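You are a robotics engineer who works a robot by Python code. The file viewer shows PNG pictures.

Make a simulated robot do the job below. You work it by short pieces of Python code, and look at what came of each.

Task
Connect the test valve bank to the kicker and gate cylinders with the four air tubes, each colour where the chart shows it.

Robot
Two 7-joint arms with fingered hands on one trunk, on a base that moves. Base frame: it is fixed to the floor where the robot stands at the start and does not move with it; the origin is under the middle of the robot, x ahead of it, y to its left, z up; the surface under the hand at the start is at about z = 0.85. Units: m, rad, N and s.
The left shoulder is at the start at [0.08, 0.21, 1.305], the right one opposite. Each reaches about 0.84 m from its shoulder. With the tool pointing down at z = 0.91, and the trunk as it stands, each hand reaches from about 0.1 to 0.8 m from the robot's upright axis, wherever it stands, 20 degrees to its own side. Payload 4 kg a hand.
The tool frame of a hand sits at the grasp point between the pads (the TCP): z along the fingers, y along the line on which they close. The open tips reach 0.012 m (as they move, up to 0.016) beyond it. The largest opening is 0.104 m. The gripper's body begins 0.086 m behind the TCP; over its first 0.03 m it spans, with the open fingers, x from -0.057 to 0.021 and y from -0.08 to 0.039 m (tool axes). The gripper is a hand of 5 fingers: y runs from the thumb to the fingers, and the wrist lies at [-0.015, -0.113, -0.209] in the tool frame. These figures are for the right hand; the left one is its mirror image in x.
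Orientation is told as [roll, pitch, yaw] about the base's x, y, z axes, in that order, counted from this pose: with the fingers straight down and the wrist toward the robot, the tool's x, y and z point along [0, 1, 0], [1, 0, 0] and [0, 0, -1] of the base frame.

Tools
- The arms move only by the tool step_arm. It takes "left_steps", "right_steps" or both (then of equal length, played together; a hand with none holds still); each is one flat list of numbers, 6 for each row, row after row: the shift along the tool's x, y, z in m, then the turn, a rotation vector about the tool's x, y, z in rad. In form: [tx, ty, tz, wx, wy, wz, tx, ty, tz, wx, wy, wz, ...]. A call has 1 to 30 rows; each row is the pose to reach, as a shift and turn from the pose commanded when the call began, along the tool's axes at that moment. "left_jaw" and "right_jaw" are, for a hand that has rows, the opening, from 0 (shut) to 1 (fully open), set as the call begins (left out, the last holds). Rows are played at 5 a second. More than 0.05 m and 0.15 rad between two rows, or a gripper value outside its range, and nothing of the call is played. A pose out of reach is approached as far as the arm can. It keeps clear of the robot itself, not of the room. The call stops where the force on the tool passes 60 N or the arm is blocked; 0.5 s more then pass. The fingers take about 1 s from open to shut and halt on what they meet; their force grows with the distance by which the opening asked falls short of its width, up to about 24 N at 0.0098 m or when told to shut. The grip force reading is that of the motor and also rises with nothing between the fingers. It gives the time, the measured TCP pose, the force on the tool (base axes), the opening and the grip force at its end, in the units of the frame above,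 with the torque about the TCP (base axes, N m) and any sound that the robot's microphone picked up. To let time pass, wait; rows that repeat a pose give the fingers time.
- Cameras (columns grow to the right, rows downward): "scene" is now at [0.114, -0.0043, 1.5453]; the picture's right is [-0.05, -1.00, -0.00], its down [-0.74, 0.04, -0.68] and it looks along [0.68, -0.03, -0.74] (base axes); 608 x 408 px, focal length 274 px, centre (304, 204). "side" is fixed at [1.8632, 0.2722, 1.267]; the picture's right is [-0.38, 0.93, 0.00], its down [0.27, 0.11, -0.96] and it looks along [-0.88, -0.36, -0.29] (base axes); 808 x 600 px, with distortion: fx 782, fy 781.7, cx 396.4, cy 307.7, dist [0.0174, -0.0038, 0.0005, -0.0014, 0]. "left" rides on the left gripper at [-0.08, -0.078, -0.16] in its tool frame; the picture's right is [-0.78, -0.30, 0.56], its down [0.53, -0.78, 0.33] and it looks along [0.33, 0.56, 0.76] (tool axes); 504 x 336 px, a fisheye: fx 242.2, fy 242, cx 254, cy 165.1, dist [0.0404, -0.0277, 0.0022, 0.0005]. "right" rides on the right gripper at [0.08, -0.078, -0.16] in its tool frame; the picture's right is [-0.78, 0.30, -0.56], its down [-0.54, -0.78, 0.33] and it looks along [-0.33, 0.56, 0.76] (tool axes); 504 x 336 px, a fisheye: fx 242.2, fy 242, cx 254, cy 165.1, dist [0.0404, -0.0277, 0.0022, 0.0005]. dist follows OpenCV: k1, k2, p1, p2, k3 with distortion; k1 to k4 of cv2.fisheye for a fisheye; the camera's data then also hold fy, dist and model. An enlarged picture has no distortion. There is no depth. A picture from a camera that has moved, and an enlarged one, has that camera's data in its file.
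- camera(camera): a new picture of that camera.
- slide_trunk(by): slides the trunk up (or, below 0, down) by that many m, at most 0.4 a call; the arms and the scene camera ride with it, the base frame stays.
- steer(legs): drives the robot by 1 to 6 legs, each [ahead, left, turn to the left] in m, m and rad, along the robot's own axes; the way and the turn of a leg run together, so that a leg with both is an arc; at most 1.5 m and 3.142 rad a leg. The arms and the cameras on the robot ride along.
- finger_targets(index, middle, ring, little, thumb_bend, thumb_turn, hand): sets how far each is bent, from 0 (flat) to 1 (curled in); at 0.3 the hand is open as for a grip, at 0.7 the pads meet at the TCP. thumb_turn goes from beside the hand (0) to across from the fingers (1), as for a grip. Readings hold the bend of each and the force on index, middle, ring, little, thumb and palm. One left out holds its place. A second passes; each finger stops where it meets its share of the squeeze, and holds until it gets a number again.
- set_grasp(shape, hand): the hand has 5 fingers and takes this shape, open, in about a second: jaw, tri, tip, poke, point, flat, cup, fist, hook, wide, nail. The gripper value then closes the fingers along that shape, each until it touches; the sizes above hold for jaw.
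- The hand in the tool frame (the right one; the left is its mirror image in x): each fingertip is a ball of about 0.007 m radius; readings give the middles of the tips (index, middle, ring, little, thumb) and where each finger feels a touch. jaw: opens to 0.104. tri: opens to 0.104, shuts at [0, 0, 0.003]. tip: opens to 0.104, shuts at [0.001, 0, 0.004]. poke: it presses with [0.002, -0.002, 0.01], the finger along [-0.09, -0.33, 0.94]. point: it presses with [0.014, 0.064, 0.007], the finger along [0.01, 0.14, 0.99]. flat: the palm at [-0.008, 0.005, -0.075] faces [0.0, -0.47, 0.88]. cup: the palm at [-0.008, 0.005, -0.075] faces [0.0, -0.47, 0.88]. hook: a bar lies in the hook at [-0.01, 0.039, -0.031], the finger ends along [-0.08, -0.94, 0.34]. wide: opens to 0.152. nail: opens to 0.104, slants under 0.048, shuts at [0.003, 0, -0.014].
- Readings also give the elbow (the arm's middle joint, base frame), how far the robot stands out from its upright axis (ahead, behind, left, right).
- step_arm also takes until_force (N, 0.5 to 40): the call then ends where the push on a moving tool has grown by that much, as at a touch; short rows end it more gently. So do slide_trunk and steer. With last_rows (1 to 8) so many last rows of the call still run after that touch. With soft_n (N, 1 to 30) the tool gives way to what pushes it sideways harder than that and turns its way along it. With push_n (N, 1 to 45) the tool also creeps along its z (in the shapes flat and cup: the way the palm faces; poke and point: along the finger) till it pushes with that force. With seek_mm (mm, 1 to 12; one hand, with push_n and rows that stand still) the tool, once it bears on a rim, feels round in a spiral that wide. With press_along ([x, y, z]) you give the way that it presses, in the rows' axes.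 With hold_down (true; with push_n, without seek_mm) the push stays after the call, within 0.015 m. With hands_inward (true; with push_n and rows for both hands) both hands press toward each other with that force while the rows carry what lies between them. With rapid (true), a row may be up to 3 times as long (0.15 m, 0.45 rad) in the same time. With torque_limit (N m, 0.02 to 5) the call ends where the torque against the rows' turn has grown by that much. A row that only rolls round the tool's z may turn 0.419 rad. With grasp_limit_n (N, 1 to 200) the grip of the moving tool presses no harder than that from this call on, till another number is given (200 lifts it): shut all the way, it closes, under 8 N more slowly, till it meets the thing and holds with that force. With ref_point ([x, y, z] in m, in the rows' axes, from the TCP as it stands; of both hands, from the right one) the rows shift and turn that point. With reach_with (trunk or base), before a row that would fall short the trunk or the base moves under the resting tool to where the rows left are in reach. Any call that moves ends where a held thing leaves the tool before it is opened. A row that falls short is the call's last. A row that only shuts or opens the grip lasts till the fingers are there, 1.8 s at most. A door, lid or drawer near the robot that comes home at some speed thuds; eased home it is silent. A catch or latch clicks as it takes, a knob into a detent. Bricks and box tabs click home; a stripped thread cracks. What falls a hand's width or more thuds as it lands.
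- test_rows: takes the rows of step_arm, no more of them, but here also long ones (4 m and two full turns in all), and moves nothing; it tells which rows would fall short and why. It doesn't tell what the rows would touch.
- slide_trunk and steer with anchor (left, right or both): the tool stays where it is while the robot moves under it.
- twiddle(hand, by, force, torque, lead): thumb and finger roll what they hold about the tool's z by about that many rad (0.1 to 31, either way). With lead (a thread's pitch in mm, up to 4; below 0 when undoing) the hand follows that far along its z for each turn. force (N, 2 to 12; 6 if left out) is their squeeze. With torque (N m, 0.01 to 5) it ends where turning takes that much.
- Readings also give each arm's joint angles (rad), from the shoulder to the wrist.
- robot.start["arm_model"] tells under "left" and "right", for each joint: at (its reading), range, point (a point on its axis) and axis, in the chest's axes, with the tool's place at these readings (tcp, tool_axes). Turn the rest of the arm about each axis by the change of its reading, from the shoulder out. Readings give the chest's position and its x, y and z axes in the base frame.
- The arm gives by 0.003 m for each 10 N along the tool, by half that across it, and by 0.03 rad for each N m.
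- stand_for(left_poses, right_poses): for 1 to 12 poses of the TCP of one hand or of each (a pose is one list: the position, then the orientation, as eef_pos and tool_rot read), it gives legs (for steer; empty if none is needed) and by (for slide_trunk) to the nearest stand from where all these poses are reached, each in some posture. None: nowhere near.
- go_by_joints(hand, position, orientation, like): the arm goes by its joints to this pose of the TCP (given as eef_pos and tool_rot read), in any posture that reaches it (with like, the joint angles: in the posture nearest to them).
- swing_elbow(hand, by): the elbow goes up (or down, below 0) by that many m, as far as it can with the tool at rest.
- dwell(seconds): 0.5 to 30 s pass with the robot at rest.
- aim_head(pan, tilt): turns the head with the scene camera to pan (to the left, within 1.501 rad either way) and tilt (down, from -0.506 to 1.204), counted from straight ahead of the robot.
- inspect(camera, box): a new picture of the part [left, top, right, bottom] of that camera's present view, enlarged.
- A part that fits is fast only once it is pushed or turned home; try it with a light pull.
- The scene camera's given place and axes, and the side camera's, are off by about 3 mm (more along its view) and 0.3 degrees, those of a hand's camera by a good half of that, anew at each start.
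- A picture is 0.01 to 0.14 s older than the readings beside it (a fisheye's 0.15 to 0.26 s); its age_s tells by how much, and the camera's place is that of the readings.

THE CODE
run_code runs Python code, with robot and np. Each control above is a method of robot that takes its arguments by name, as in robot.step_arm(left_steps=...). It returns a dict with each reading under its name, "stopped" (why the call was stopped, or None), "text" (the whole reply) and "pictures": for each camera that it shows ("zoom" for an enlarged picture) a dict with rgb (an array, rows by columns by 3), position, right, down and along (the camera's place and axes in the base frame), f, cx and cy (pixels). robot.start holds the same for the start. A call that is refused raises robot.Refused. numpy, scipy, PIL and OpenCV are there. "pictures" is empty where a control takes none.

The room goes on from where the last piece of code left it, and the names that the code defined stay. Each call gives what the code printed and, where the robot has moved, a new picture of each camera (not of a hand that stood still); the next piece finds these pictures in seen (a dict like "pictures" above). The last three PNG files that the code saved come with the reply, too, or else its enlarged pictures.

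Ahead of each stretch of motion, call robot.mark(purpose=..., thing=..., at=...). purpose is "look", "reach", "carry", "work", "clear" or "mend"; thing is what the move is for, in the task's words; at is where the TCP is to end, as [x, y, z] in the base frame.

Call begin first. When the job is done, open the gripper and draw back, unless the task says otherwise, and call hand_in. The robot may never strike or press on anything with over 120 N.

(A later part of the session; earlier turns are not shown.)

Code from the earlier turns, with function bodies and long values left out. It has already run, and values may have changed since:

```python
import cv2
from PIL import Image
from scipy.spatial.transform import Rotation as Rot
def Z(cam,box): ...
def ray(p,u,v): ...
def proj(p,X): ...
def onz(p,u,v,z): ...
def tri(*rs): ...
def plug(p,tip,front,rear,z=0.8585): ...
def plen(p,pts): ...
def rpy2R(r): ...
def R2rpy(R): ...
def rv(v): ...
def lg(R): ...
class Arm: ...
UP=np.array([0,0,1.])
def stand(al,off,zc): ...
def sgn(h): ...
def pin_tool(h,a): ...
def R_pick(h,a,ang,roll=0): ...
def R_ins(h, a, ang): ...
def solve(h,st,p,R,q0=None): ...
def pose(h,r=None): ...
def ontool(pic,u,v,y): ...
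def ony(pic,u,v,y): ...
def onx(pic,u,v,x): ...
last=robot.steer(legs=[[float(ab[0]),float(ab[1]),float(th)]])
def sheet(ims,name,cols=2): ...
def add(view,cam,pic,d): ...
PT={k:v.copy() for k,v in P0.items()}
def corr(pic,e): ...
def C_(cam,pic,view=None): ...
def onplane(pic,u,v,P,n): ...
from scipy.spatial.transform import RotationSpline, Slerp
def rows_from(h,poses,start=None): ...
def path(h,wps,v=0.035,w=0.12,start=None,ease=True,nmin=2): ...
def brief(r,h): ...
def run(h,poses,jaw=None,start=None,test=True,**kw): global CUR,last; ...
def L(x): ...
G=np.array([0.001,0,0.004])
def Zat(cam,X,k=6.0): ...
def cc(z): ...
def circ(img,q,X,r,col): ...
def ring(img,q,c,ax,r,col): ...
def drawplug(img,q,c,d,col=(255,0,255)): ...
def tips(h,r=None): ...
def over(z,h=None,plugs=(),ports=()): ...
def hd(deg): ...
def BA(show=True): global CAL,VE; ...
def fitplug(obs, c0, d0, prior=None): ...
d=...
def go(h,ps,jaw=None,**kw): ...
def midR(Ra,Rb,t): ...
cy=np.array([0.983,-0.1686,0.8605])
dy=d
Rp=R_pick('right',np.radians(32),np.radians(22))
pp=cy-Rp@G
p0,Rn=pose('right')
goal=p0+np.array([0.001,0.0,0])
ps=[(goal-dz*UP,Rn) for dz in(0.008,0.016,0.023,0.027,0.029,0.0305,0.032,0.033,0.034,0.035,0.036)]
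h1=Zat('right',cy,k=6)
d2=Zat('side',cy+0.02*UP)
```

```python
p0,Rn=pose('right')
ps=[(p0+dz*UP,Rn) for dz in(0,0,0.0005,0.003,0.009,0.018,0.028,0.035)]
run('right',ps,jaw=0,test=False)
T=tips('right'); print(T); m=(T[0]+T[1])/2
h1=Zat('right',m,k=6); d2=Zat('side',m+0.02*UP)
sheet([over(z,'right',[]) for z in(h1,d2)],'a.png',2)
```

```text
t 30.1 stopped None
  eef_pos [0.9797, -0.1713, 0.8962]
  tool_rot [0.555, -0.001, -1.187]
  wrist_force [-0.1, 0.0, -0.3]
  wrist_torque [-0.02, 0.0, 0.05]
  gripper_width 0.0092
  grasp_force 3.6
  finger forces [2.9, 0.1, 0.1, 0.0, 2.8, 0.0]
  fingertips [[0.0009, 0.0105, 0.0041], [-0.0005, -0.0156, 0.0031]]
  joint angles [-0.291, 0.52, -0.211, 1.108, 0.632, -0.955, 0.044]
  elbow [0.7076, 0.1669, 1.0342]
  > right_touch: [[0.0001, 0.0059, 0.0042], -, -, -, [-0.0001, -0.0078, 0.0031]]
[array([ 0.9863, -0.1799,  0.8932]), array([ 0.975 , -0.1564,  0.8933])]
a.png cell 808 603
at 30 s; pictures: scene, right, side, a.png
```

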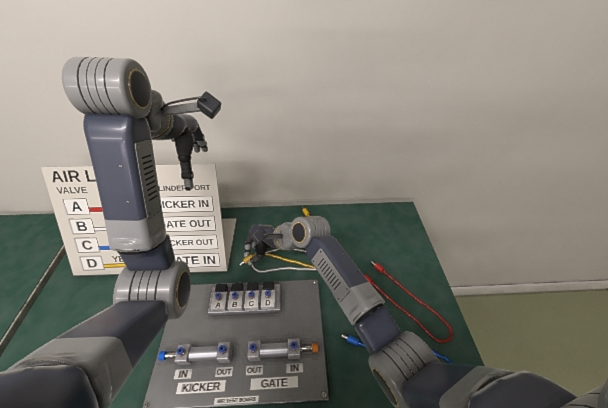

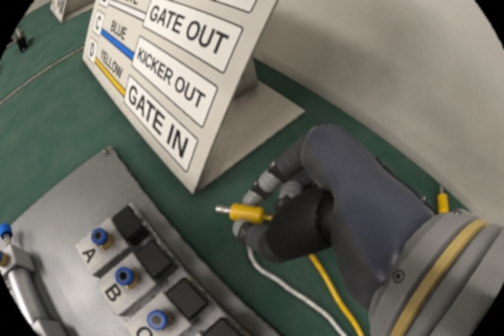

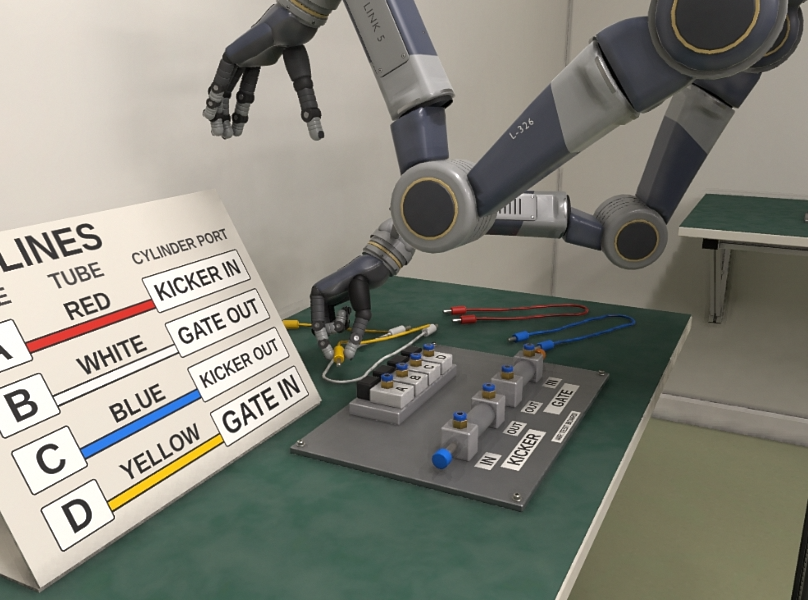

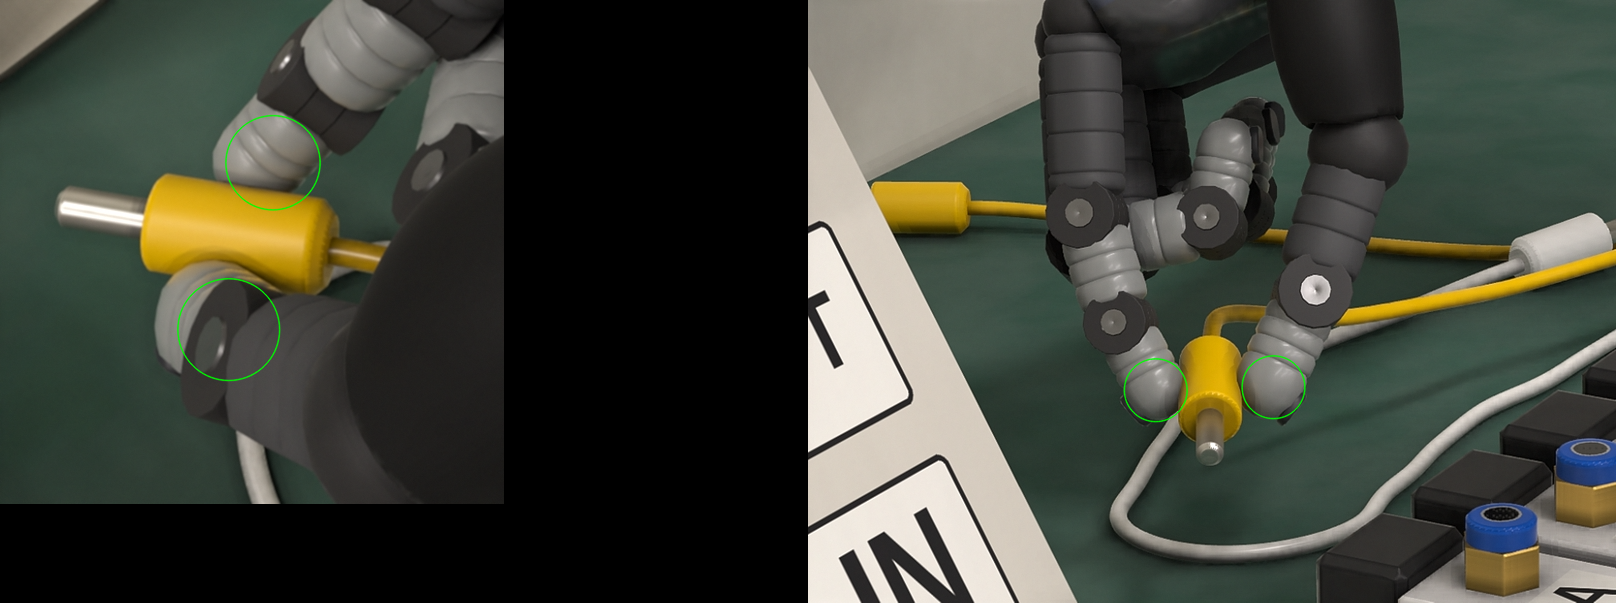

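```python
c,d=fitplug([(h1,0.028,(58,205)),(h1,0,(240,235)),(d2,0.028,(402,454)),(d2,0,(402,387))],m,dy)
p0,Rn=pose('right'); ct=Rn.T@(c-p0); dt=Rn.T@d; print('in tool',ct,dt,np.degrees(np.arctan2(dt[2],dt[0])))
def R_for(h,dt,ang):
    # orientation with the held pin straight down and the hand leaning toward heading ang
    a_=np.arctan2(dt[2],sgn(h)*dt[0]); R=R_ins(h,a_,np.radians(ang))
    w=np.cross(R@dt,-UP); return rv(w/np.linalg.norm(w)*np.arcsin(np.linalg.norm(w)))@R if np.linalg.norm(w)>1e-9 else R
Ri=R_for('right',dt,72)
hov=PT['D']+(0.028+0.010)*UP-Ri@ct
ps=path('right',[(np.array([0.965,-0.135,0.95]),midR(Rn,Ri,0.3)),(hov+[0.005,-0.015,0.02],midR(Rn,Ri,0.85)),(hov,Ri)],v=0.025,w=0.125); print(len(ps))
robot.mark(purpose="carry",thing="yellow air tube",at=L(hov))
if go('right',ps):
    h1=Zat('right',PT['D']+0.022*UP,k=6); d2=Zat('side',PT['D']+0.03*UP)
    p0,Rn=pose('right')
    sheet([over(z,None,[(p0+Rn@ct,Rn@dt)],['D']) for z in(h1,d2)],'a.png',2)
```

```text
c [ 0.9825 -0.168   0.8941] d [ 0.8834  0.4297 -0.187 ] heading 25.9 pitch -10.8 res mm [ 0.1 -0.3  0.1 -0.3  0.3  0.1  0.3  0.1]
in tool [ 0.0021 -0.002   0.0038] [ 0.7344 -0.0678  0.6753] 42.600484716133565
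15
t 33.8 stopped None
  eef_pos [0.9372, -0.0573, 0.9487]
  tool_rot [-0.827, -0.071, -0.312]
  wrist_force [-0.3, -0.6, 0.4]
  wrist_torque [0.01, 0.03, -0.01]
  gripper_width 0.0086
  grasp_force 3.3
  finger forces [3.0, 0.0, 0.0, 0.0, 3.0, 0.0]
  fingertips [[0.0009, 0.0105, 0.0041], [0.0013, -0.0146, 0.0031]]
  joint angles [-0.295, -0.066, -0.559, 1.855, -0.34, -0.778, -0.665]
  elbow [0.6661, 0.3305, 1.0056]
  > right_touch: [[0.001, 0.0067, 0.0049], -, -, -, [-0.0004, -0.0072, 0.0038]]
a.png cell 808 603
at 35 s; pictures: scene, right, side, a.png
```

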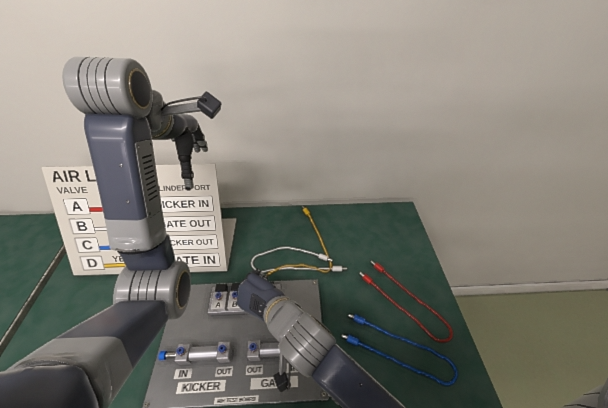

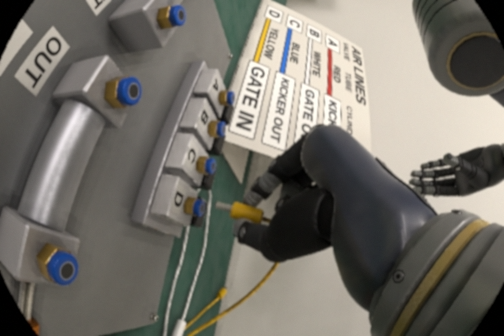

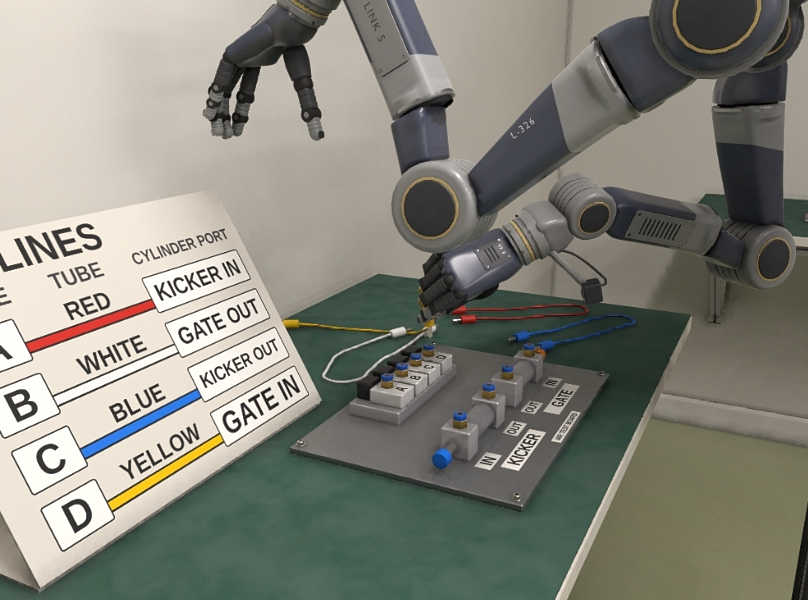

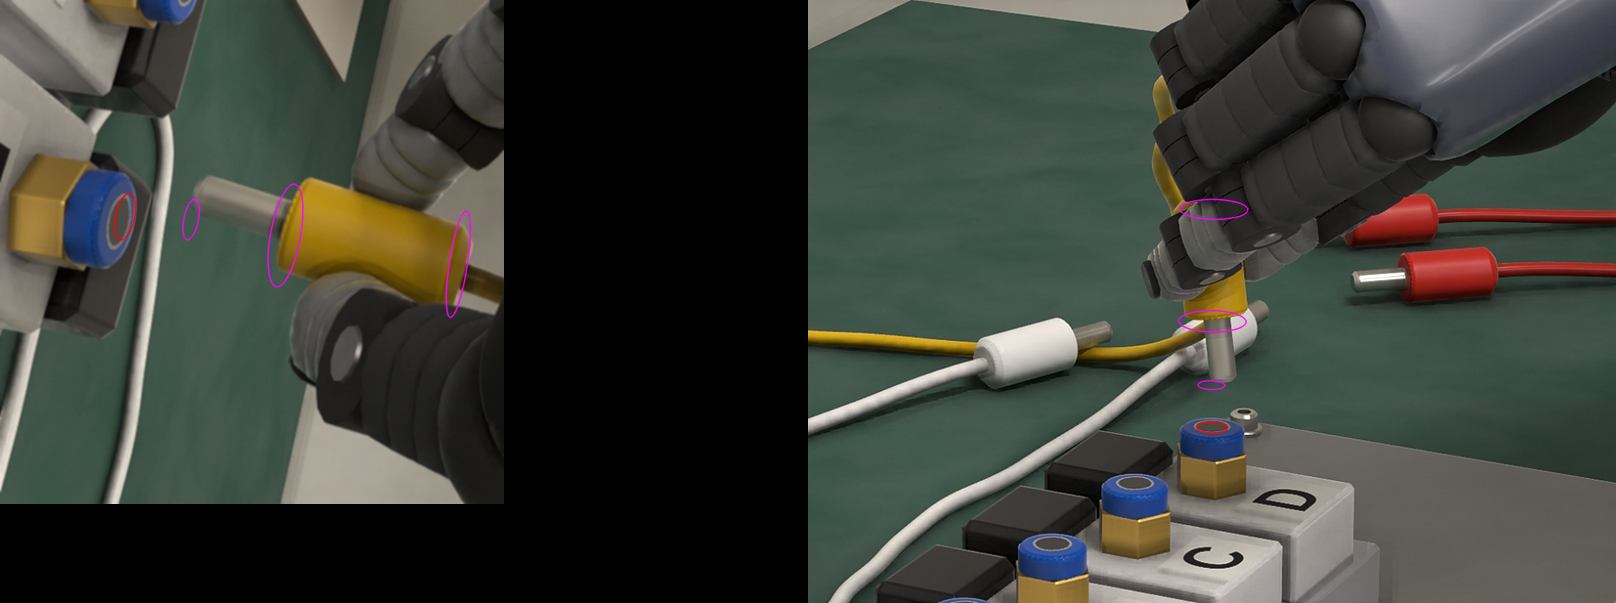

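```python
def cc(z):
    q=C_(z['cam'],z,'side' if z['cam']=='side' else None)
    if 'off' in z: q['cx']+=z['off'][0]; q['cy']+=z['off'][1]
    return q
def anchor(z,X,uv):
    z.pop('off',None); z['off']=np.array(uv,float)-proj(cc(z),X); print('anchor',z['cam'],z['off'].round(1))
def crop(img,u,v,w,h,k=3,step=20):
    u0,v0=int(max(0,u-w/2)),int(max(0,v-h/2)); c=img[v0:v0+h,u0:u0+w]
    c=cv2.resize(c,None,fx=k,fy=k,interpolation=cv2.INTER_CUBIC)
    for x in range(-(-u0//step)*step,u0+w,step):
        X=int((x-u0+0.5)*k); cv2.line(c,(X,0),(X,8),(255,255,0),1); cv2.putText(c,str(x),(X-12,20),0,0.35,(255,255,0),1)
    for y in range(-(-v0//step)*step,v0+h,step):
        Y=int((y-v0+0.5)*k); cv2.line(c,(0,Y),(8,Y),(255,255,0),1); cv2.putText(c,str(y),(10,Y+4),0,0.35,(255,255,0),1)
    return c
anchor(h1,PT['D'],(119,219)); anchor(d2,PT['D'],(403,426))
c,d=fitplug([(h1,0.028,(201,193)),(h1,0.013,(297,223)),(h1,-0.013,(464,268)),(d2,0.028,(416,377)),(d2,0.013,(409,313))],p0+Rn@ct,Rn@dt)
print('tip-port',c+0.028*d-PT['D'])
sheet([crop(over(h1,None,[(c,d)],['D']),290,230,420,250,2),crop(over(d2,None,[(c,d)],['D']),410,340,200,240,3)],'a.png',2)
```

```text
anchor right [-5.8  2.9]
anchor side [-0.8 -1. ]
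c [ 0.9364 -0.0577  0.9469] d [ 0.0945  0.1481 -0.9844] heading 57.5 pitch -79.9 res mm [-0.3  0.2 -0.1 -0.2  0.8  0.3 -0.1  0.5  0.  -0. ]
tip-port [0.0049 0.0046 0.0133]
a.png cell 840 720
at 35 s; pictures: a.png
```

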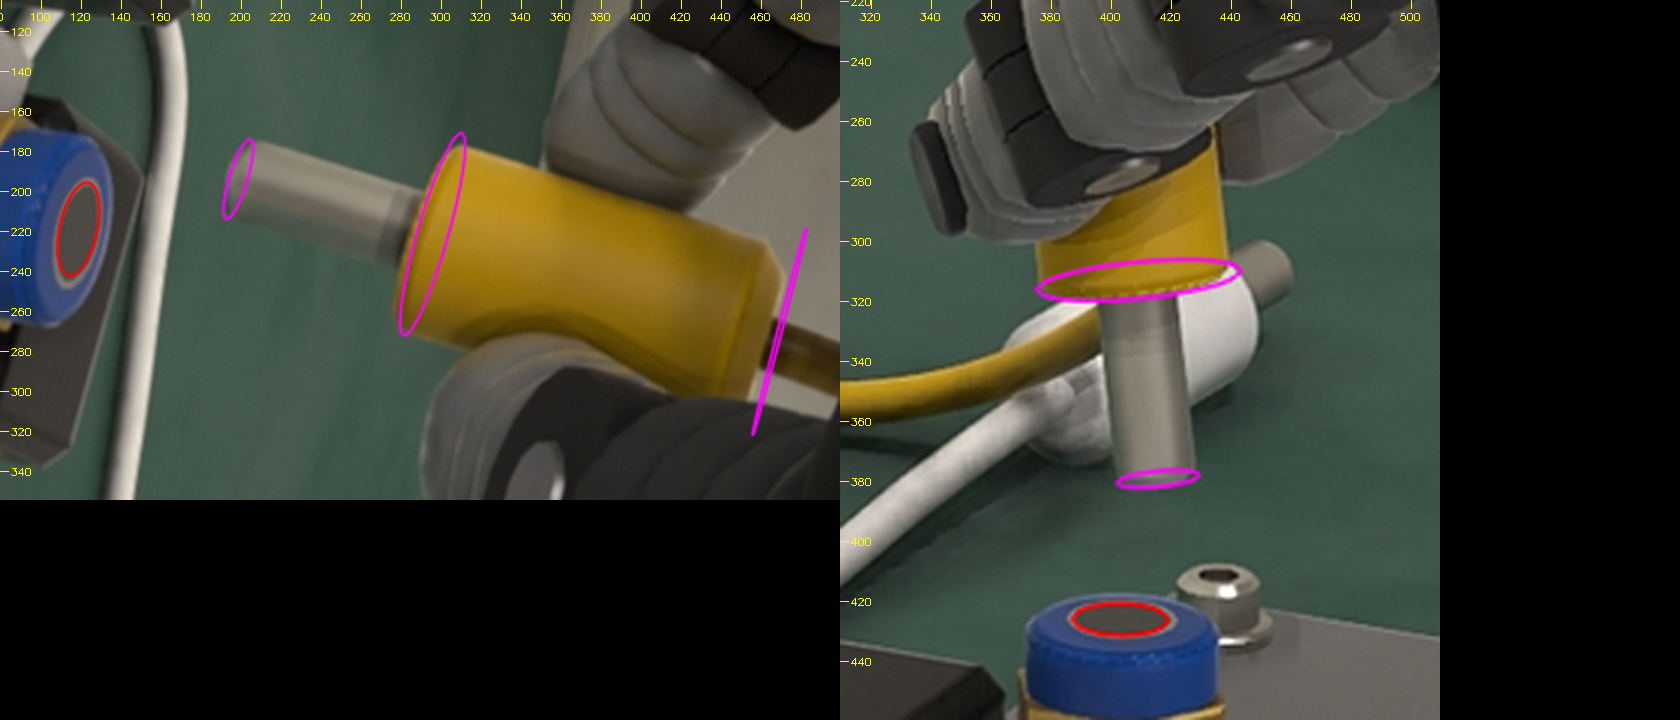

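```python
RS,RP,LS,LP=0.007,0.0028,0.0125,0.0275
def drawplug(img,q,c,d,col=(255,0,255)):
    ring(img,q,c-LS*d,d,RS,col);ring(img,q,c+LS*d,d,RS,col);ring(img,q,c+LP*d,d,RP,col)
def rot_to(d,e=-UP):
    w=np.cross(d,e); n=np.linalg.norm(w); return rv(w/n*np.arctan2(n,d@e)) if n>1e-9 else np.eye(3)
def aligned(h,c,d,port,gap):
    p0,Rn=pose(h); Q=rot_to(d); tip=c+LP*d
    return PT[port]+gap*UP+Q@(p0-tip),Q@Rn
HOLD={}
def keep(h,c,d):
    p0,Rn=pose(h); HOLD[h]=(Rn.T@(c-p0),Rn.T@d); print('in tool',HOLD[h],np.degrees(np.arctan2(HOLD[h][1][2],sgn(h)*HOLD[h][1][0])).round(1))
def held(h):
    p0,Rn=pose(h); return p0+Rn@HOLD[h][0],Rn@HOLD[h][1]
def lookport(h,port,dz=0.02):
    global h1,d2
    h1=Zat(h,PT[port]+dz*UP,k=6); d2=Zat('side',PT[port]+0.03*UP)
    u,v=proj(cc(d2),PT[port]+0.015*UP)
    sheet([crop(over(h1,None,[],[]),252,252,504,300,2),crop(over(d2,None,[],[]),u,v,180,200,3)],'a.png',2)
    for z in(h1,d2):
        q=cc(z); c,d=held(h); print(z['cam'],'expect port',proj(q,PT[port]).round(1),'tip',proj(q,c+LP*d).round(1),'front',proj(q,c+LS*d).round(1),'rear',proj(q,c-LS*d).round(1))
keep('right',c,d)
ps=path('right',[aligned('right',c,d,'D',0.004)],v=0.006,w=0.05,ease=False); ps+=[ps[-1]]; print(len(ps))
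robot.mark(purpose="carry",thing="yellow air tube",at=L(ps[-1][0]))
if go('right',ps,jaw=0,grasp_limit_n=15): lookport('right','D')
```

```text
in tool (array([ 0.0009, -0.0008,  0.0017]), array([ 0.84  , -0.0255,  0.5419])) 32.8
5
t 35.9 stopped None
  eef_pos [0.9361, -0.0566, 0.9401]
  tool_rot [-0.999, -0.029, -0.309]
  wrist_force [0.1, -0.8, 0.1]
  wrist_torque [-0.01, 0.0, -0.04]
  gripper_width 0.0078
  grasp_force 6.2
  finger forces [6.3, 0.0, 0.0, 0.0, 6.2, 0.0]
  fingertips [[0.0016, 0.01, 0.004], [-0.0007, -0.0142, 0.0034]]
  joint angles [-0.312, -0.122, -0.595, 1.785, -0.653, -0.654, -0.532]
  elbow [0.6628, 0.3467, 1.0081]
  > right_touch: [[0.0009, 0.0046, 0.0045], -, -, -, [-0.0002, -0.0091, 0.004]]
a.png cell 1008 600
right expect port [126.9 204.4] tip [160.6 205.3] front [260.1 233.5] rear [430.1 281.9]
side expect port [403.8 427. ] tip [405.9 408.2] front [406.9 344.6] rear [408.5 237.3]
at 36 s; pictures: scene, right, side
```

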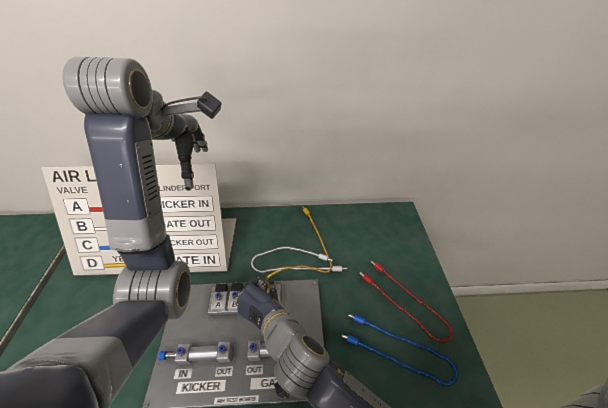

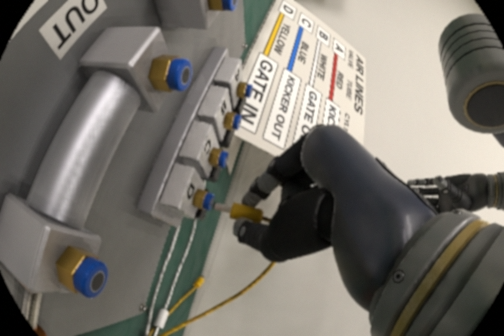

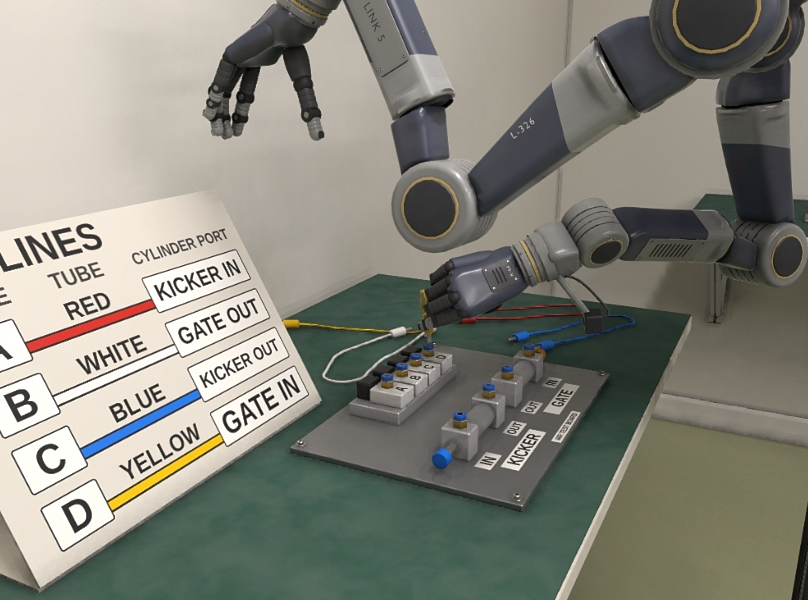

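View /workdir/runs/start0/a.png

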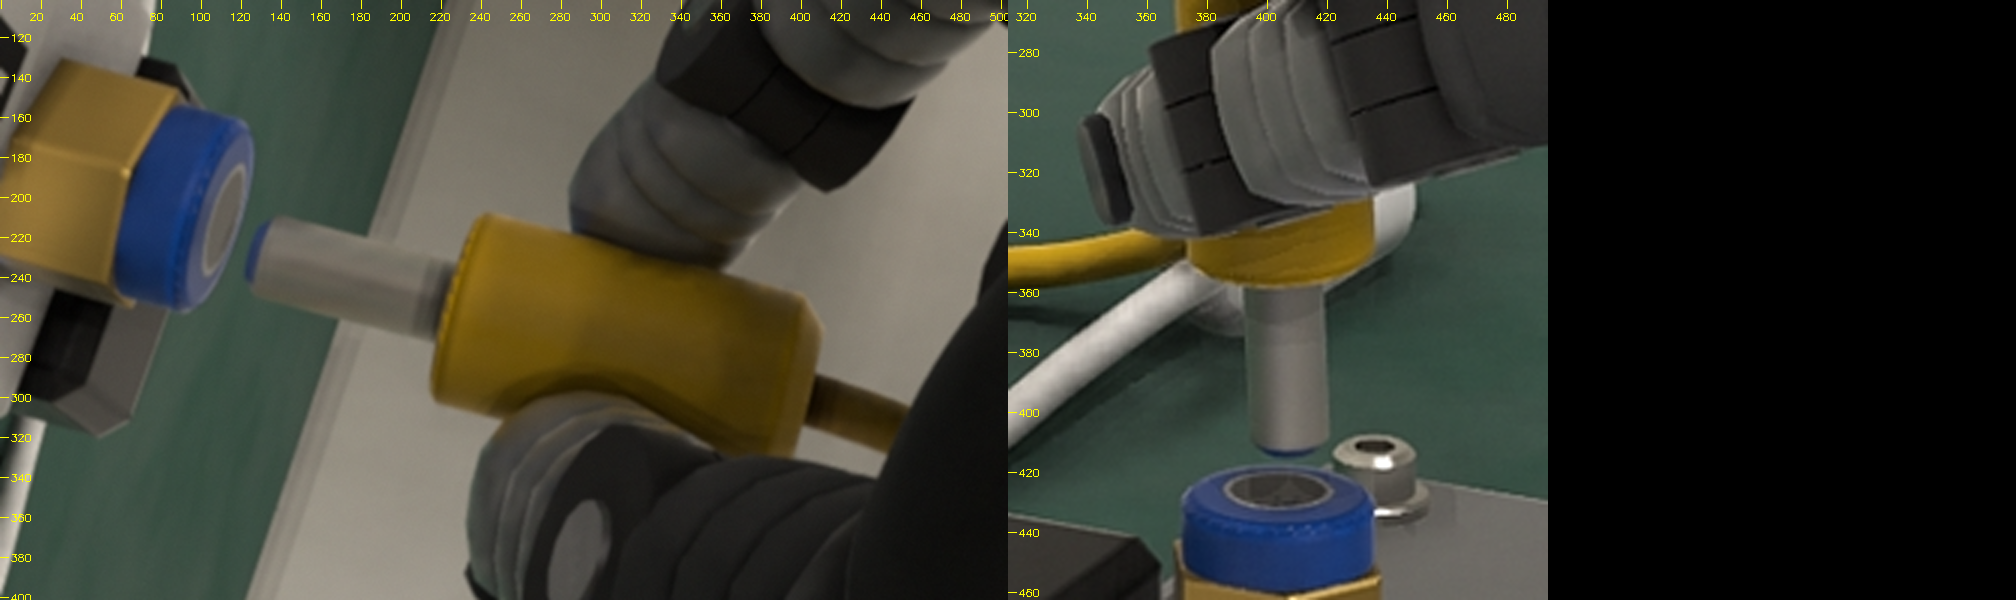

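```python
NP=[0]
_sheet=sheet
def sheet(ims,name=None,cols=2):
    NP[0]+=1; _sheet(ims,f'v{NP[0]}.png',cols)
def lookport(h,port,dz=0.02):
    global h1,d2,ORG
    d2=Zat('side',PT[port]+0.03*UP); h1=Zat(h,PT[port]+dz*UP,k=6)
    u,v=proj(cc(d2),PT[port]+0.015*UP); u,v=int(u),int(v)
    ORG={'h':(0,102,2,0),'s':(max(0,u-90),max(0,v-100),3,1008)}
    sheet([crop(h1['rgb'],252,252,504,300,2),crop(d2['rgb'],u,v,180,200,3)])
def px(k,X,Y):
    u0,v0,s,ox=ORG[k]; return ((X-ox+0.5)/s-0.5+u0,(Y+0.5)/s-0.5+v0)
def measure(h,port,H,S,show=True):
    # H,S: sheet pixels of port, tip, front, rear (None where hidden)
    obs=[]
    for k,z,pts in(('h',h1,H),('s',d2,S)):
        if pts[0] is not None: anchor(z,PT[port],px(k,*pts[0]))
        obs+=[(z,s,px(k,*uv)) for s,uv in zip((LP,LS,-LS),pts[1:]) if uv is not None]
    c,d=fitplug(obs,*held(h)); print('tip-port mm',((c+LP*d-PT[port])*1000).round(1),'tilt',np.degrees(np.arccos(-d[2])).round(1)); keep(h,c,d)
    if show:
        u0,v0=ORG['s'][:2]
        sheet([crop(over(h1,None,[(c,d)],[port]),252,252,504,300,2),crop(over(d2,None,[(c,d)],[port]),u0+90,v0+100,180,200,3)])
    return c,d
u,v=proj(cc(d2),PT['D']+0.015*UP)
ORG={'h':(0,102,2,0),'s':(int(u-90),int(v-100),3,1008)}
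c,d=measure('right','D',[(225,222),(256,253),(450,305),(808,398)],[(1279,489),(1290,449),(1283,268),None])
```

```text
anchor right [-14.6   8.3]
anchor side [ 0.2 -1.4]
c [ 0.9332 -0.0587  0.9363] d [-0.0196  0.0311 -0.9993] heading 122.3 pitch -87.9 res mm [-0.1 -0.1  0.4 -0.  -0.9 -0.3 -0.  -0.1  0.1 -0.7]
tip-port mm [-1.5  0.3  2.8] tilt 2.1
in tool (array([ 0.0016, -0.0023,  0.0045]), array([ 0.8521, -0.0571,  0.5202])) 31.4
v1.png cell 1008 600
at 36 s; pictures: none, as the robot has not moved
```

```python
sheet=_sheet
def lookport(h,port,name,dz=0.02):
    global h1,d2,ORG
    d2=Zat('side',PT[port]+0.03*UP); h1=Zat(h,PT[port]+dz*UP,k=6)
    u,v=proj(cc(d2),PT[port]+0.015*UP); u,v=int(u),int(v)
    ORG={'h':(0,102,2,0),'s':(max(0,u-90),max(0,v-100),3,1008)}
    sheet([crop(h1['rgb'],252,252,504,300,2),crop(d2['rgb'],u,v,180,200,3)],name)
def measure(h,port,H,S,name=None):
    obs=[]
    for k,z,pts in(('h',h1,H),('s',d2,S)):
        if pts[0] is not None: anchor(z,PT[port],px(k,*pts[0]))
        obs+=[(z,s,px(k,*uv)) for s,uv in zip((LP,LS,-LS),pts[1:]) if uv is not None]
    c,d=fitplug(obs,*held(h)); print('tip-port mm',((c+LP*d-PT[port])*1000).round(1),'tilt',np.degrees(np.arccos(-d[2])).round(1)); keep(h,c,d)
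    if name:
        u0,v0=ORG['s'][:2]
        sheet([crop(over(h1,None,[(c,d)],[port]),252,252,504,300,2),crop(over(d2,None,[(c,d)],[port]),u0+90,v0+100,180,200,3)],name)
    return c,d
pa,Ra=aligned('right',c,d,'D',0.0)
ps=[(pa+g*UP,Ra) for g in(0.002,0.001,-0.001,-0.003,-0.005,-0.007,-0.009,-0.011,-0.013,-0.015,-0.017)]
robot.mark(purpose="work",thing="yellow air tube into valve port D",at=L(pa-0.015*UP))
run('right',ps,test=False,until_force=5); print('depth',pa[2]-pose('right')[0][2])
lookport('right','D','a.png',dz=0.012)
```

```text
t 38.6 stopped stopped in row 10 (right hand): the force on the tool changed by as much as was asked; the commanded pose now lies on the row's line, as far along as the tool got
  eef_pos [0.9367, -0.0541, 0.9249]
  tool_rot [-1.021, -0.052, -0.304]
  wrist_force [1.5, 2.9, -2.3]
  wrist_torque [0.01, 0.01, 0.03]
  gripper_width 0.0071
  grasp_force 15.0
  finger forces [15.3, 0.0, 0.1, 0.1, 13.7, 0.0]
  fingertips [[0.002, 0.0085, 0.0028], [-0.0017, -0.014, 0.0039]]
  joint angles [-0.302, -0.154, -0.593, 1.735, -0.757, -0.559, -0.438]
  elbow [0.6603, 0.3586, 1.0157]
  > right_touch: [[0.0011, 0.0037, 0.0047], -, -, -, [-0.0016, -0.0082, 0.0041]]
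depth 0.01240098032184156
a.png cell 1008 600
at 39 s; pictures: scene, right, side
```

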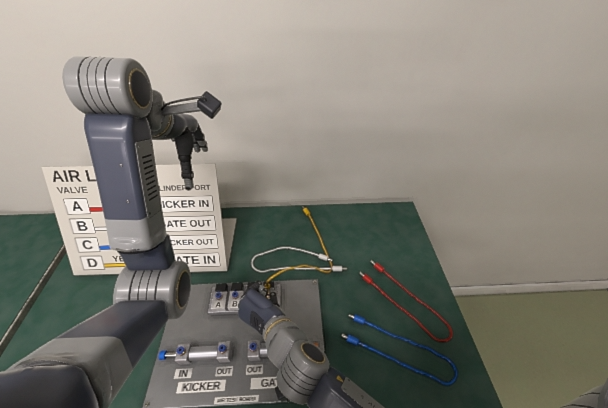

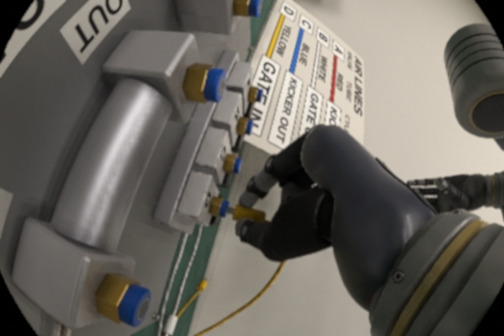

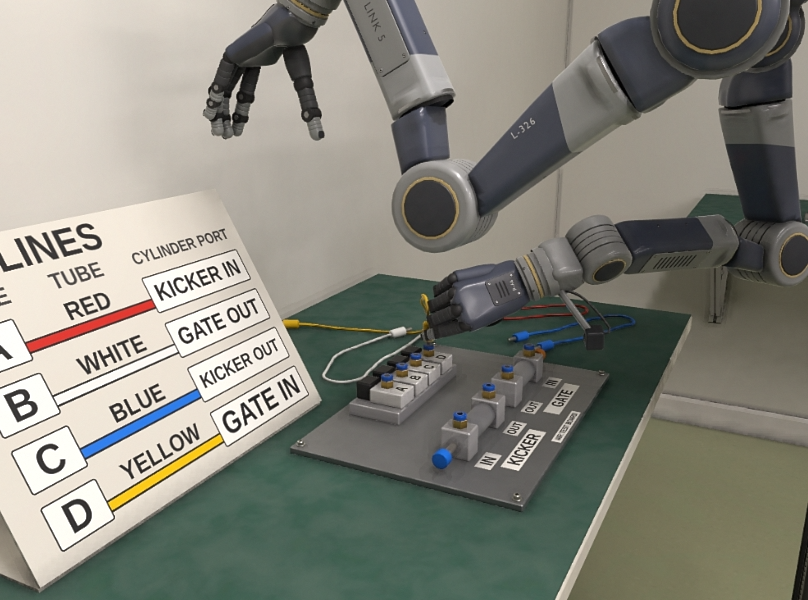

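View /workdir/runs/start0/a.png

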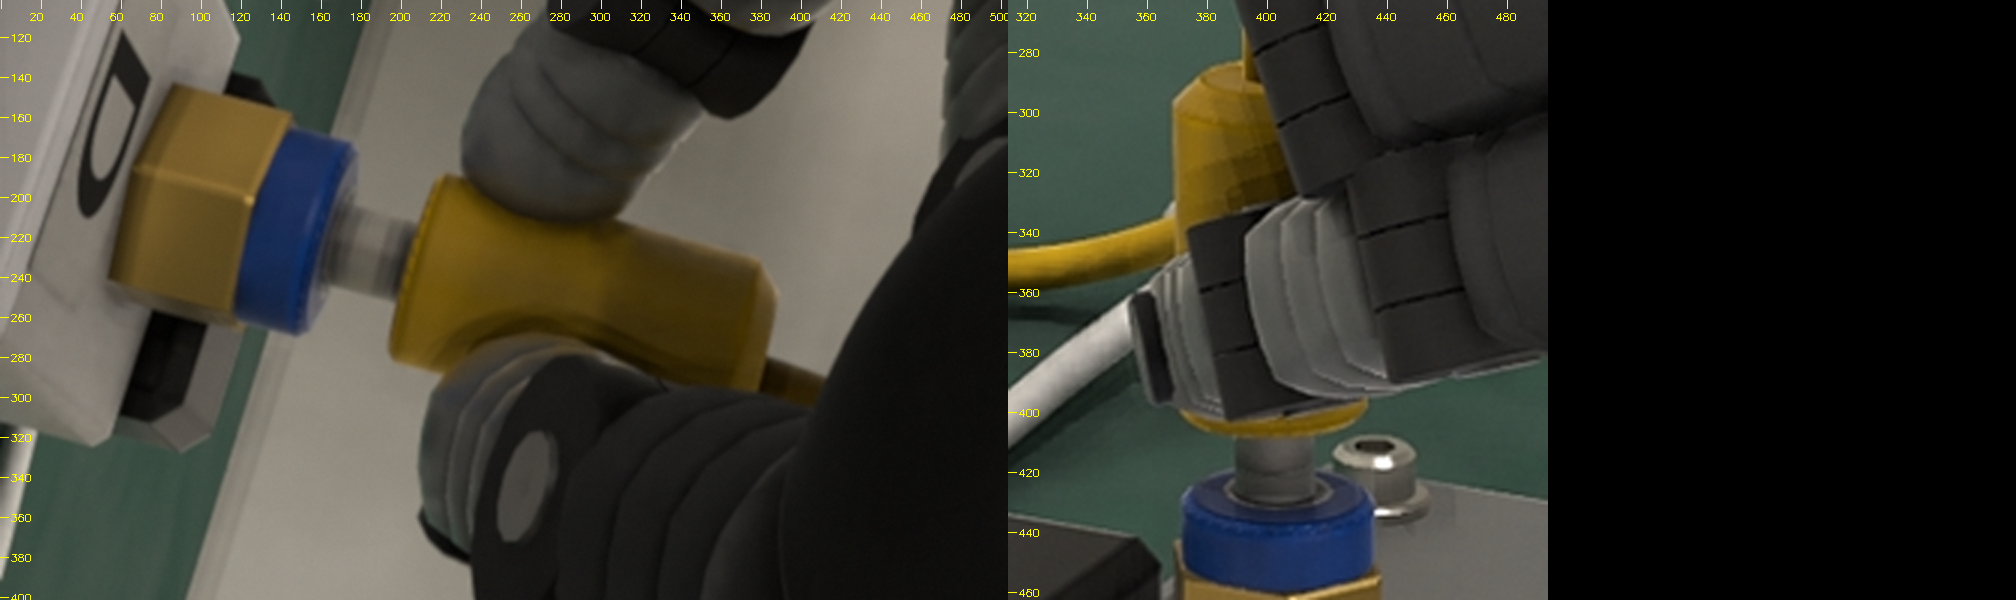

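```python
p0,Rn=pose('right')
ps=[(p0+np.array([-0.0005,-0.0018,0])*min(1,g/0.003)-g*UP,Rn) for g in(0.0015,0.003,0.0045,0.006,0.0075,0.009,0.0105,0.012)]
run('right',ps,test=False,until_force=20); print('depth',pa[2]-pose('right')[0][2])
lookport('right','D','d_in.png',dz=0.012)
Image.open('d_in.png').save('d_in.png')
```

```text
t 40.5 stopped None
  eef_pos [0.937, -0.0539, 0.9236]
  tool_rot [-1.033, -0.056, -0.3]
  wrist_force [-0.7, 7.1, 12.9]
  wrist_torque [0.03, 0.1, -0.02]
  gripper_width 0.0077
  grasp_force 15.1
  finger forces [14.3, 0.0, 0.1, 0.0, 17.4, 0.1]
  fingertips [[0.0005, 0.0079, 0.0042], [-0.0008, -0.0127, 0.0015]]
  joint angles [-0.297, -0.154, -0.595, 1.716, -0.789, -0.534, -0.41]
  elbow [0.6585, 0.354, 1.0129]
  > right_touch: [[0.0001, 0.0039, 0.0045], -, -, -, [0.0001, -0.0087, 0.0048]]
depth 0.013700980321841638
d_in.png cell 1008 600
at 40 s; pictures: scene, side
```

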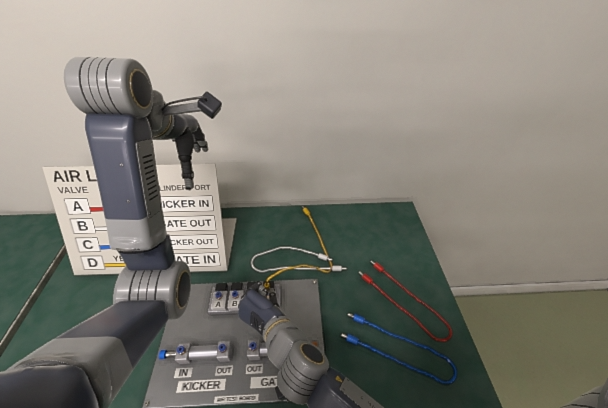

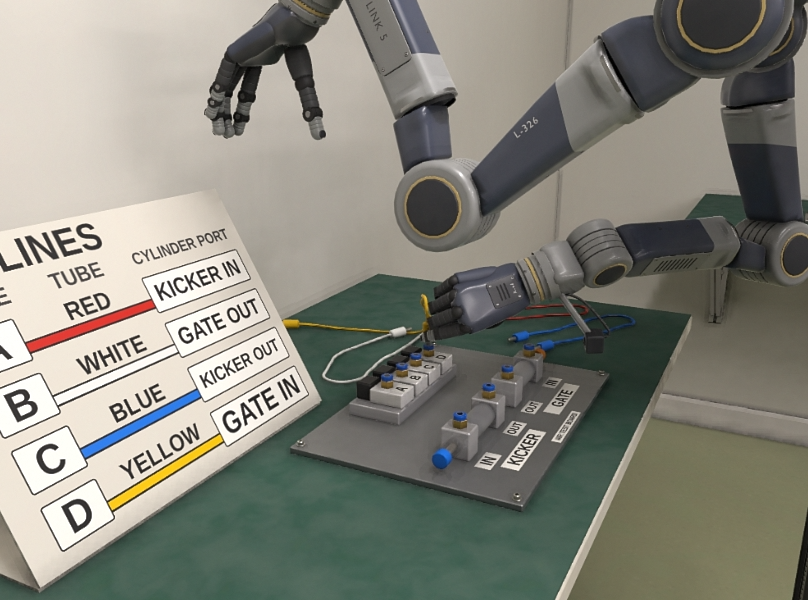

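View /workdir/runs/start0/d_in.png

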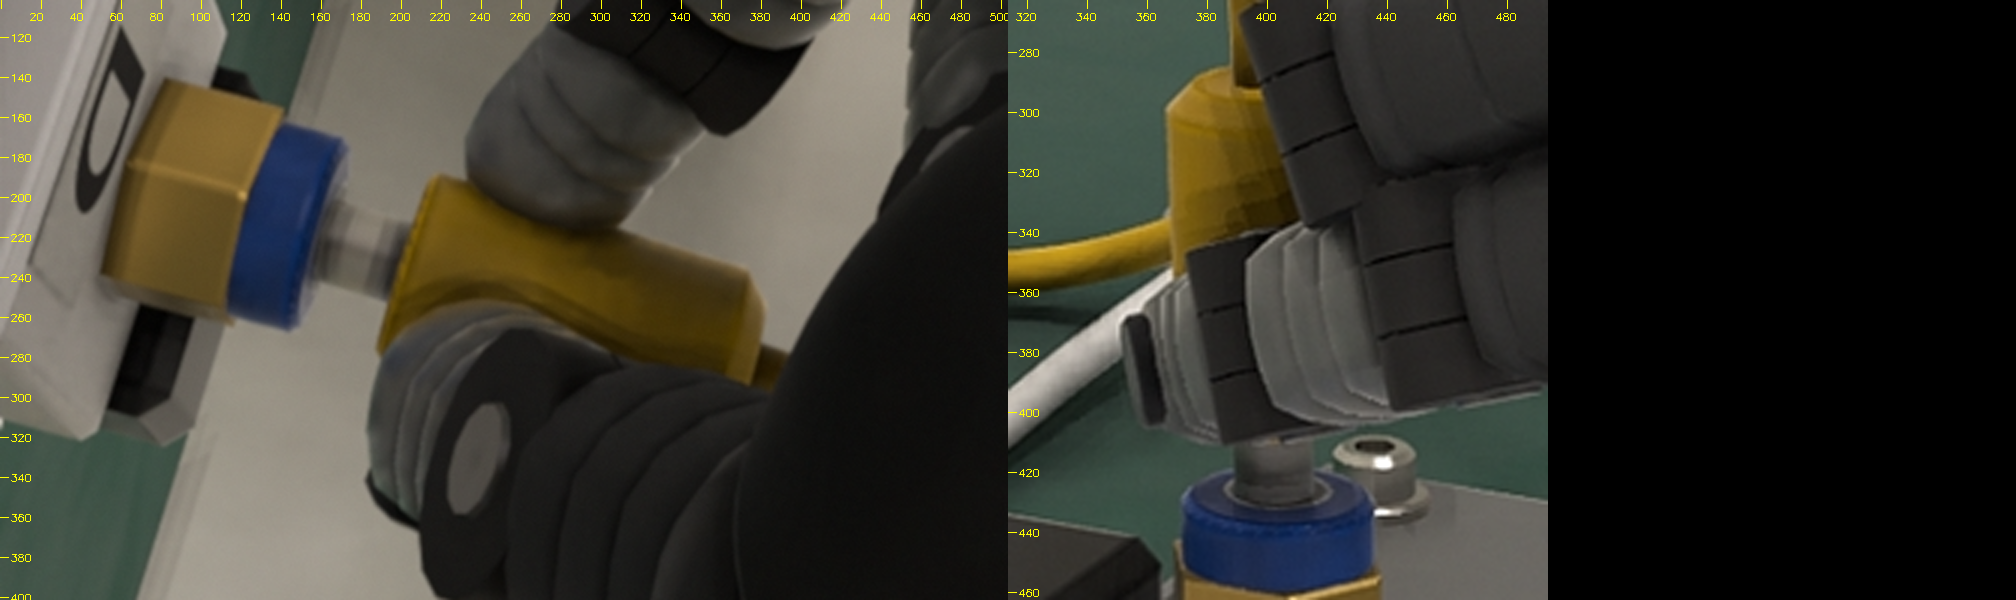

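```python
print(last['text'])
import os,glob; print(sorted(os.listdir('.'))[-12:])
```

```text
t: 40.5
left_eef_pos: [1.0453, -0.2129, 1.1913]
left_tool_rot: [0.0, 0.003, -1.655]
left_wrist_force: [1.1, -0.5, 0.4]
left_wrist_torque: [0.0, 0.03, -0.02]
left_gripper_width: 0.1037
left_grasp_force: 0.0
left_shape: jaw
left_bend: [0.3, 0.3, 0.3, 0.3, 0.3, 0.97]
left_finger forces: [0.1, 0.0, 0.0, 0.0, 0.0, 0.0]
left_fingertips: [[-0.0065, 0.0577, 0.0035], [0.0113, 0.0584, 0.0033], [0.0282, 0.0596, 0.0002], [0.0431, 0.057, -0.019], [-0.0004, -0.0597, 0.002]]
left_joint angles: [0.054, 1.004, -0.077, 1.651, 0.066, -2.005, 0.056]
left_elbow: [1.0952, 0.0169, 1.1254]
right_eef_pos: [0.937, -0.0539, 0.9236]
right_tool_rot: [-1.033, -0.056, -0.3]
right_wrist_force: [-0.7, 7.1, 12.9]
right_wrist_torque: [0.03, 0.1, -0.02]
right_gripper_width: 0.0077
right_grasp_force: 15.1
right_shape: tip
right_bend: [0.69, 1.0, 1.0, 1.0, 0.65, 1.0]
right_finger forces: [14.3, 0.0, 0.1, 0.0, 17.4, 0.1]
right_fingertips: [[0.0005, 0.0079, 0.0042], [-0.0079, -0.0034, -0.0586], [-0.0251, -0.004, -0.0648], [-0.037, -0.0053, -0.0711], [-0.0008, -0.0127, 0.0015]]
right_touch: [[0.0001, 0.0039, 0.0045], -, -, -, [0.0001, -0.0087, 0.0048]]
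right_joint angles: [-0.297, -0.154, -0.595, 1.716, -0.789, -0.534, -0.41]
right_elbow: [0.6585, 0.354, 1.0129]
right joints allow a turn about the tool's z of: [0.0, -1.92]
trunk travel left (down, up): [-0.68, 0.16]
robot x, y, heading: [0.9007, 0.3585, -1.658]
stands out: [0.634, 0.27, 0.278, 0.304]
chest position: [0.8991, 0.3596, 1.3051]
chest axes: [[-0.085, -0.9964, 0.0003], [0.9964, -0.085, 0.0], [0.0, 0.0003, 1.0]]
head pan, tilt: [-0.047, 0.826]
['.link', '.mark', '.new', '.shown', 'a.png', 'b.png', 'd_in.png', 'now.json', 'pics', 'printed.txt', 'v1.png']
at 40 s; pictures: none, as the robot has not moved
```

```python
CMD={'right':ps[-1]}
_run=run
def run(h,poses,jaw=None,**kw):
    r=_run(h,poses,jaw=jaw,start=CMD.get(h),test=False,**kw)
    if r['stopped'] or 'push_n' in kw or 'soft_n' in kw: CMD[h]=pose(h)
    else: CMD[h]=poses[-1]
    for k in r:
        if any(w in k for w in('sound','heard','mic')): print('SOUND',k,r[k])
    return r
def go(h,ps,jaw=None,**kw):
    t=robot.test_rows(**{h+'_steps':rows_from(h,ps,CMD.get(h))})['text']
    if not t.startswith('every row'):
        print('NOT RUN:',t); return None
    return run(h,ps,jaw=jaw,**kw)
pc,Rc=CMD['right']
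robot.mark(purpose="work",thing="yellow air tube into valve port D",at=L(PT['D']+0.035*UP))
run('right',[(pc+[0,0.001,0.006],Rc),(pc+[0,0.0015,0.011],Rc)])
# tips' midpoint to 42 mm over the port, pinch opened just past the sleeve
GM=np.array([0.0005,-0.0005,0.0037])
Rt=R_ins('right',np.radians(36),np.radians(72))
pt=PT['D']+0.043*UP-Rt@GM
p1=CMD['right'][0]
ps=[(p1,Rc),(p1,Rc),(p1*0.65+pt*0.35,midR(Rc,Rt,0.35)),(p1*0.25+pt*0.75,midR(Rc,Rt,0.75)),(pt,Rt)]
run('right',ps,jaw=0.19)
h1=Zat('right',PT['D']+0.025*UP,k=5); d2=Zat('side',PT['D']+0.03*UP)
sheet([over(z,'right',[],['D']) for z in(h1,d2)],'a.png',2); print(tips('right'),PT['D'])
```

```text
t 41.2 stopped None
  eef_pos [0.9349, -0.0541, 0.9245]
  tool_rot [-1.022, -0.048, -0.303]
  wrist_force [1.4, 3.4, -2.1]
  wrist_torque [0.03, 0.09, 0.02]
  gripper_width 0.0077
  grasp_force 15.5
  finger forces [14.7, 0.0, 0.1, 0.0, 12.3, 0.0]
  fingertips [[0.0005, 0.0079, 0.0042], [0.0024, -0.0124, 0.0026]]
  joint angles [-0.302, -0.157, -0.59, 1.737, -0.752, -0.557, -0.447]
  elbow [0.6598, 0.3575, 1.0118]
  > right_touch: [[0.0003, 0.0048, 0.0054], -, -, -, [0.001, -0.0076, 0.0045]]
t 44.9 stopped None
  eef_pos [0.9338, -0.0576, 0.9537]
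  tool_rot [-0.947, 0.002, -0.313]
  wrist_force [-0.6, -0.3, -0.4]
  wrist_torque [0.02, 0.0, -0.02]
  gripper_width 0.0184
  grasp_force 0.1
  finger forces [0.0, 0.0, 0.0, 0.1, 0.1, 0.0]
  fingertips [[-0.0005, 0.0165, 0.0042], [-0.0001, -0.0183, 0.0035]]
  joint angles [-0.325, -0.07, -0.593, 1.838, -0.532, -0.787, -0.614]
  elbow [0.6638, 0.3324, 1.008]
a.png cell 808 603
[array([ 0.9484, -0.0662,  0.9516]), array([ 0.9155, -0.0547,  0.9518])] [ 0.9341 -0.0581  0.906 ]
at 45 s; pictures: scene, right, side, a.png
```

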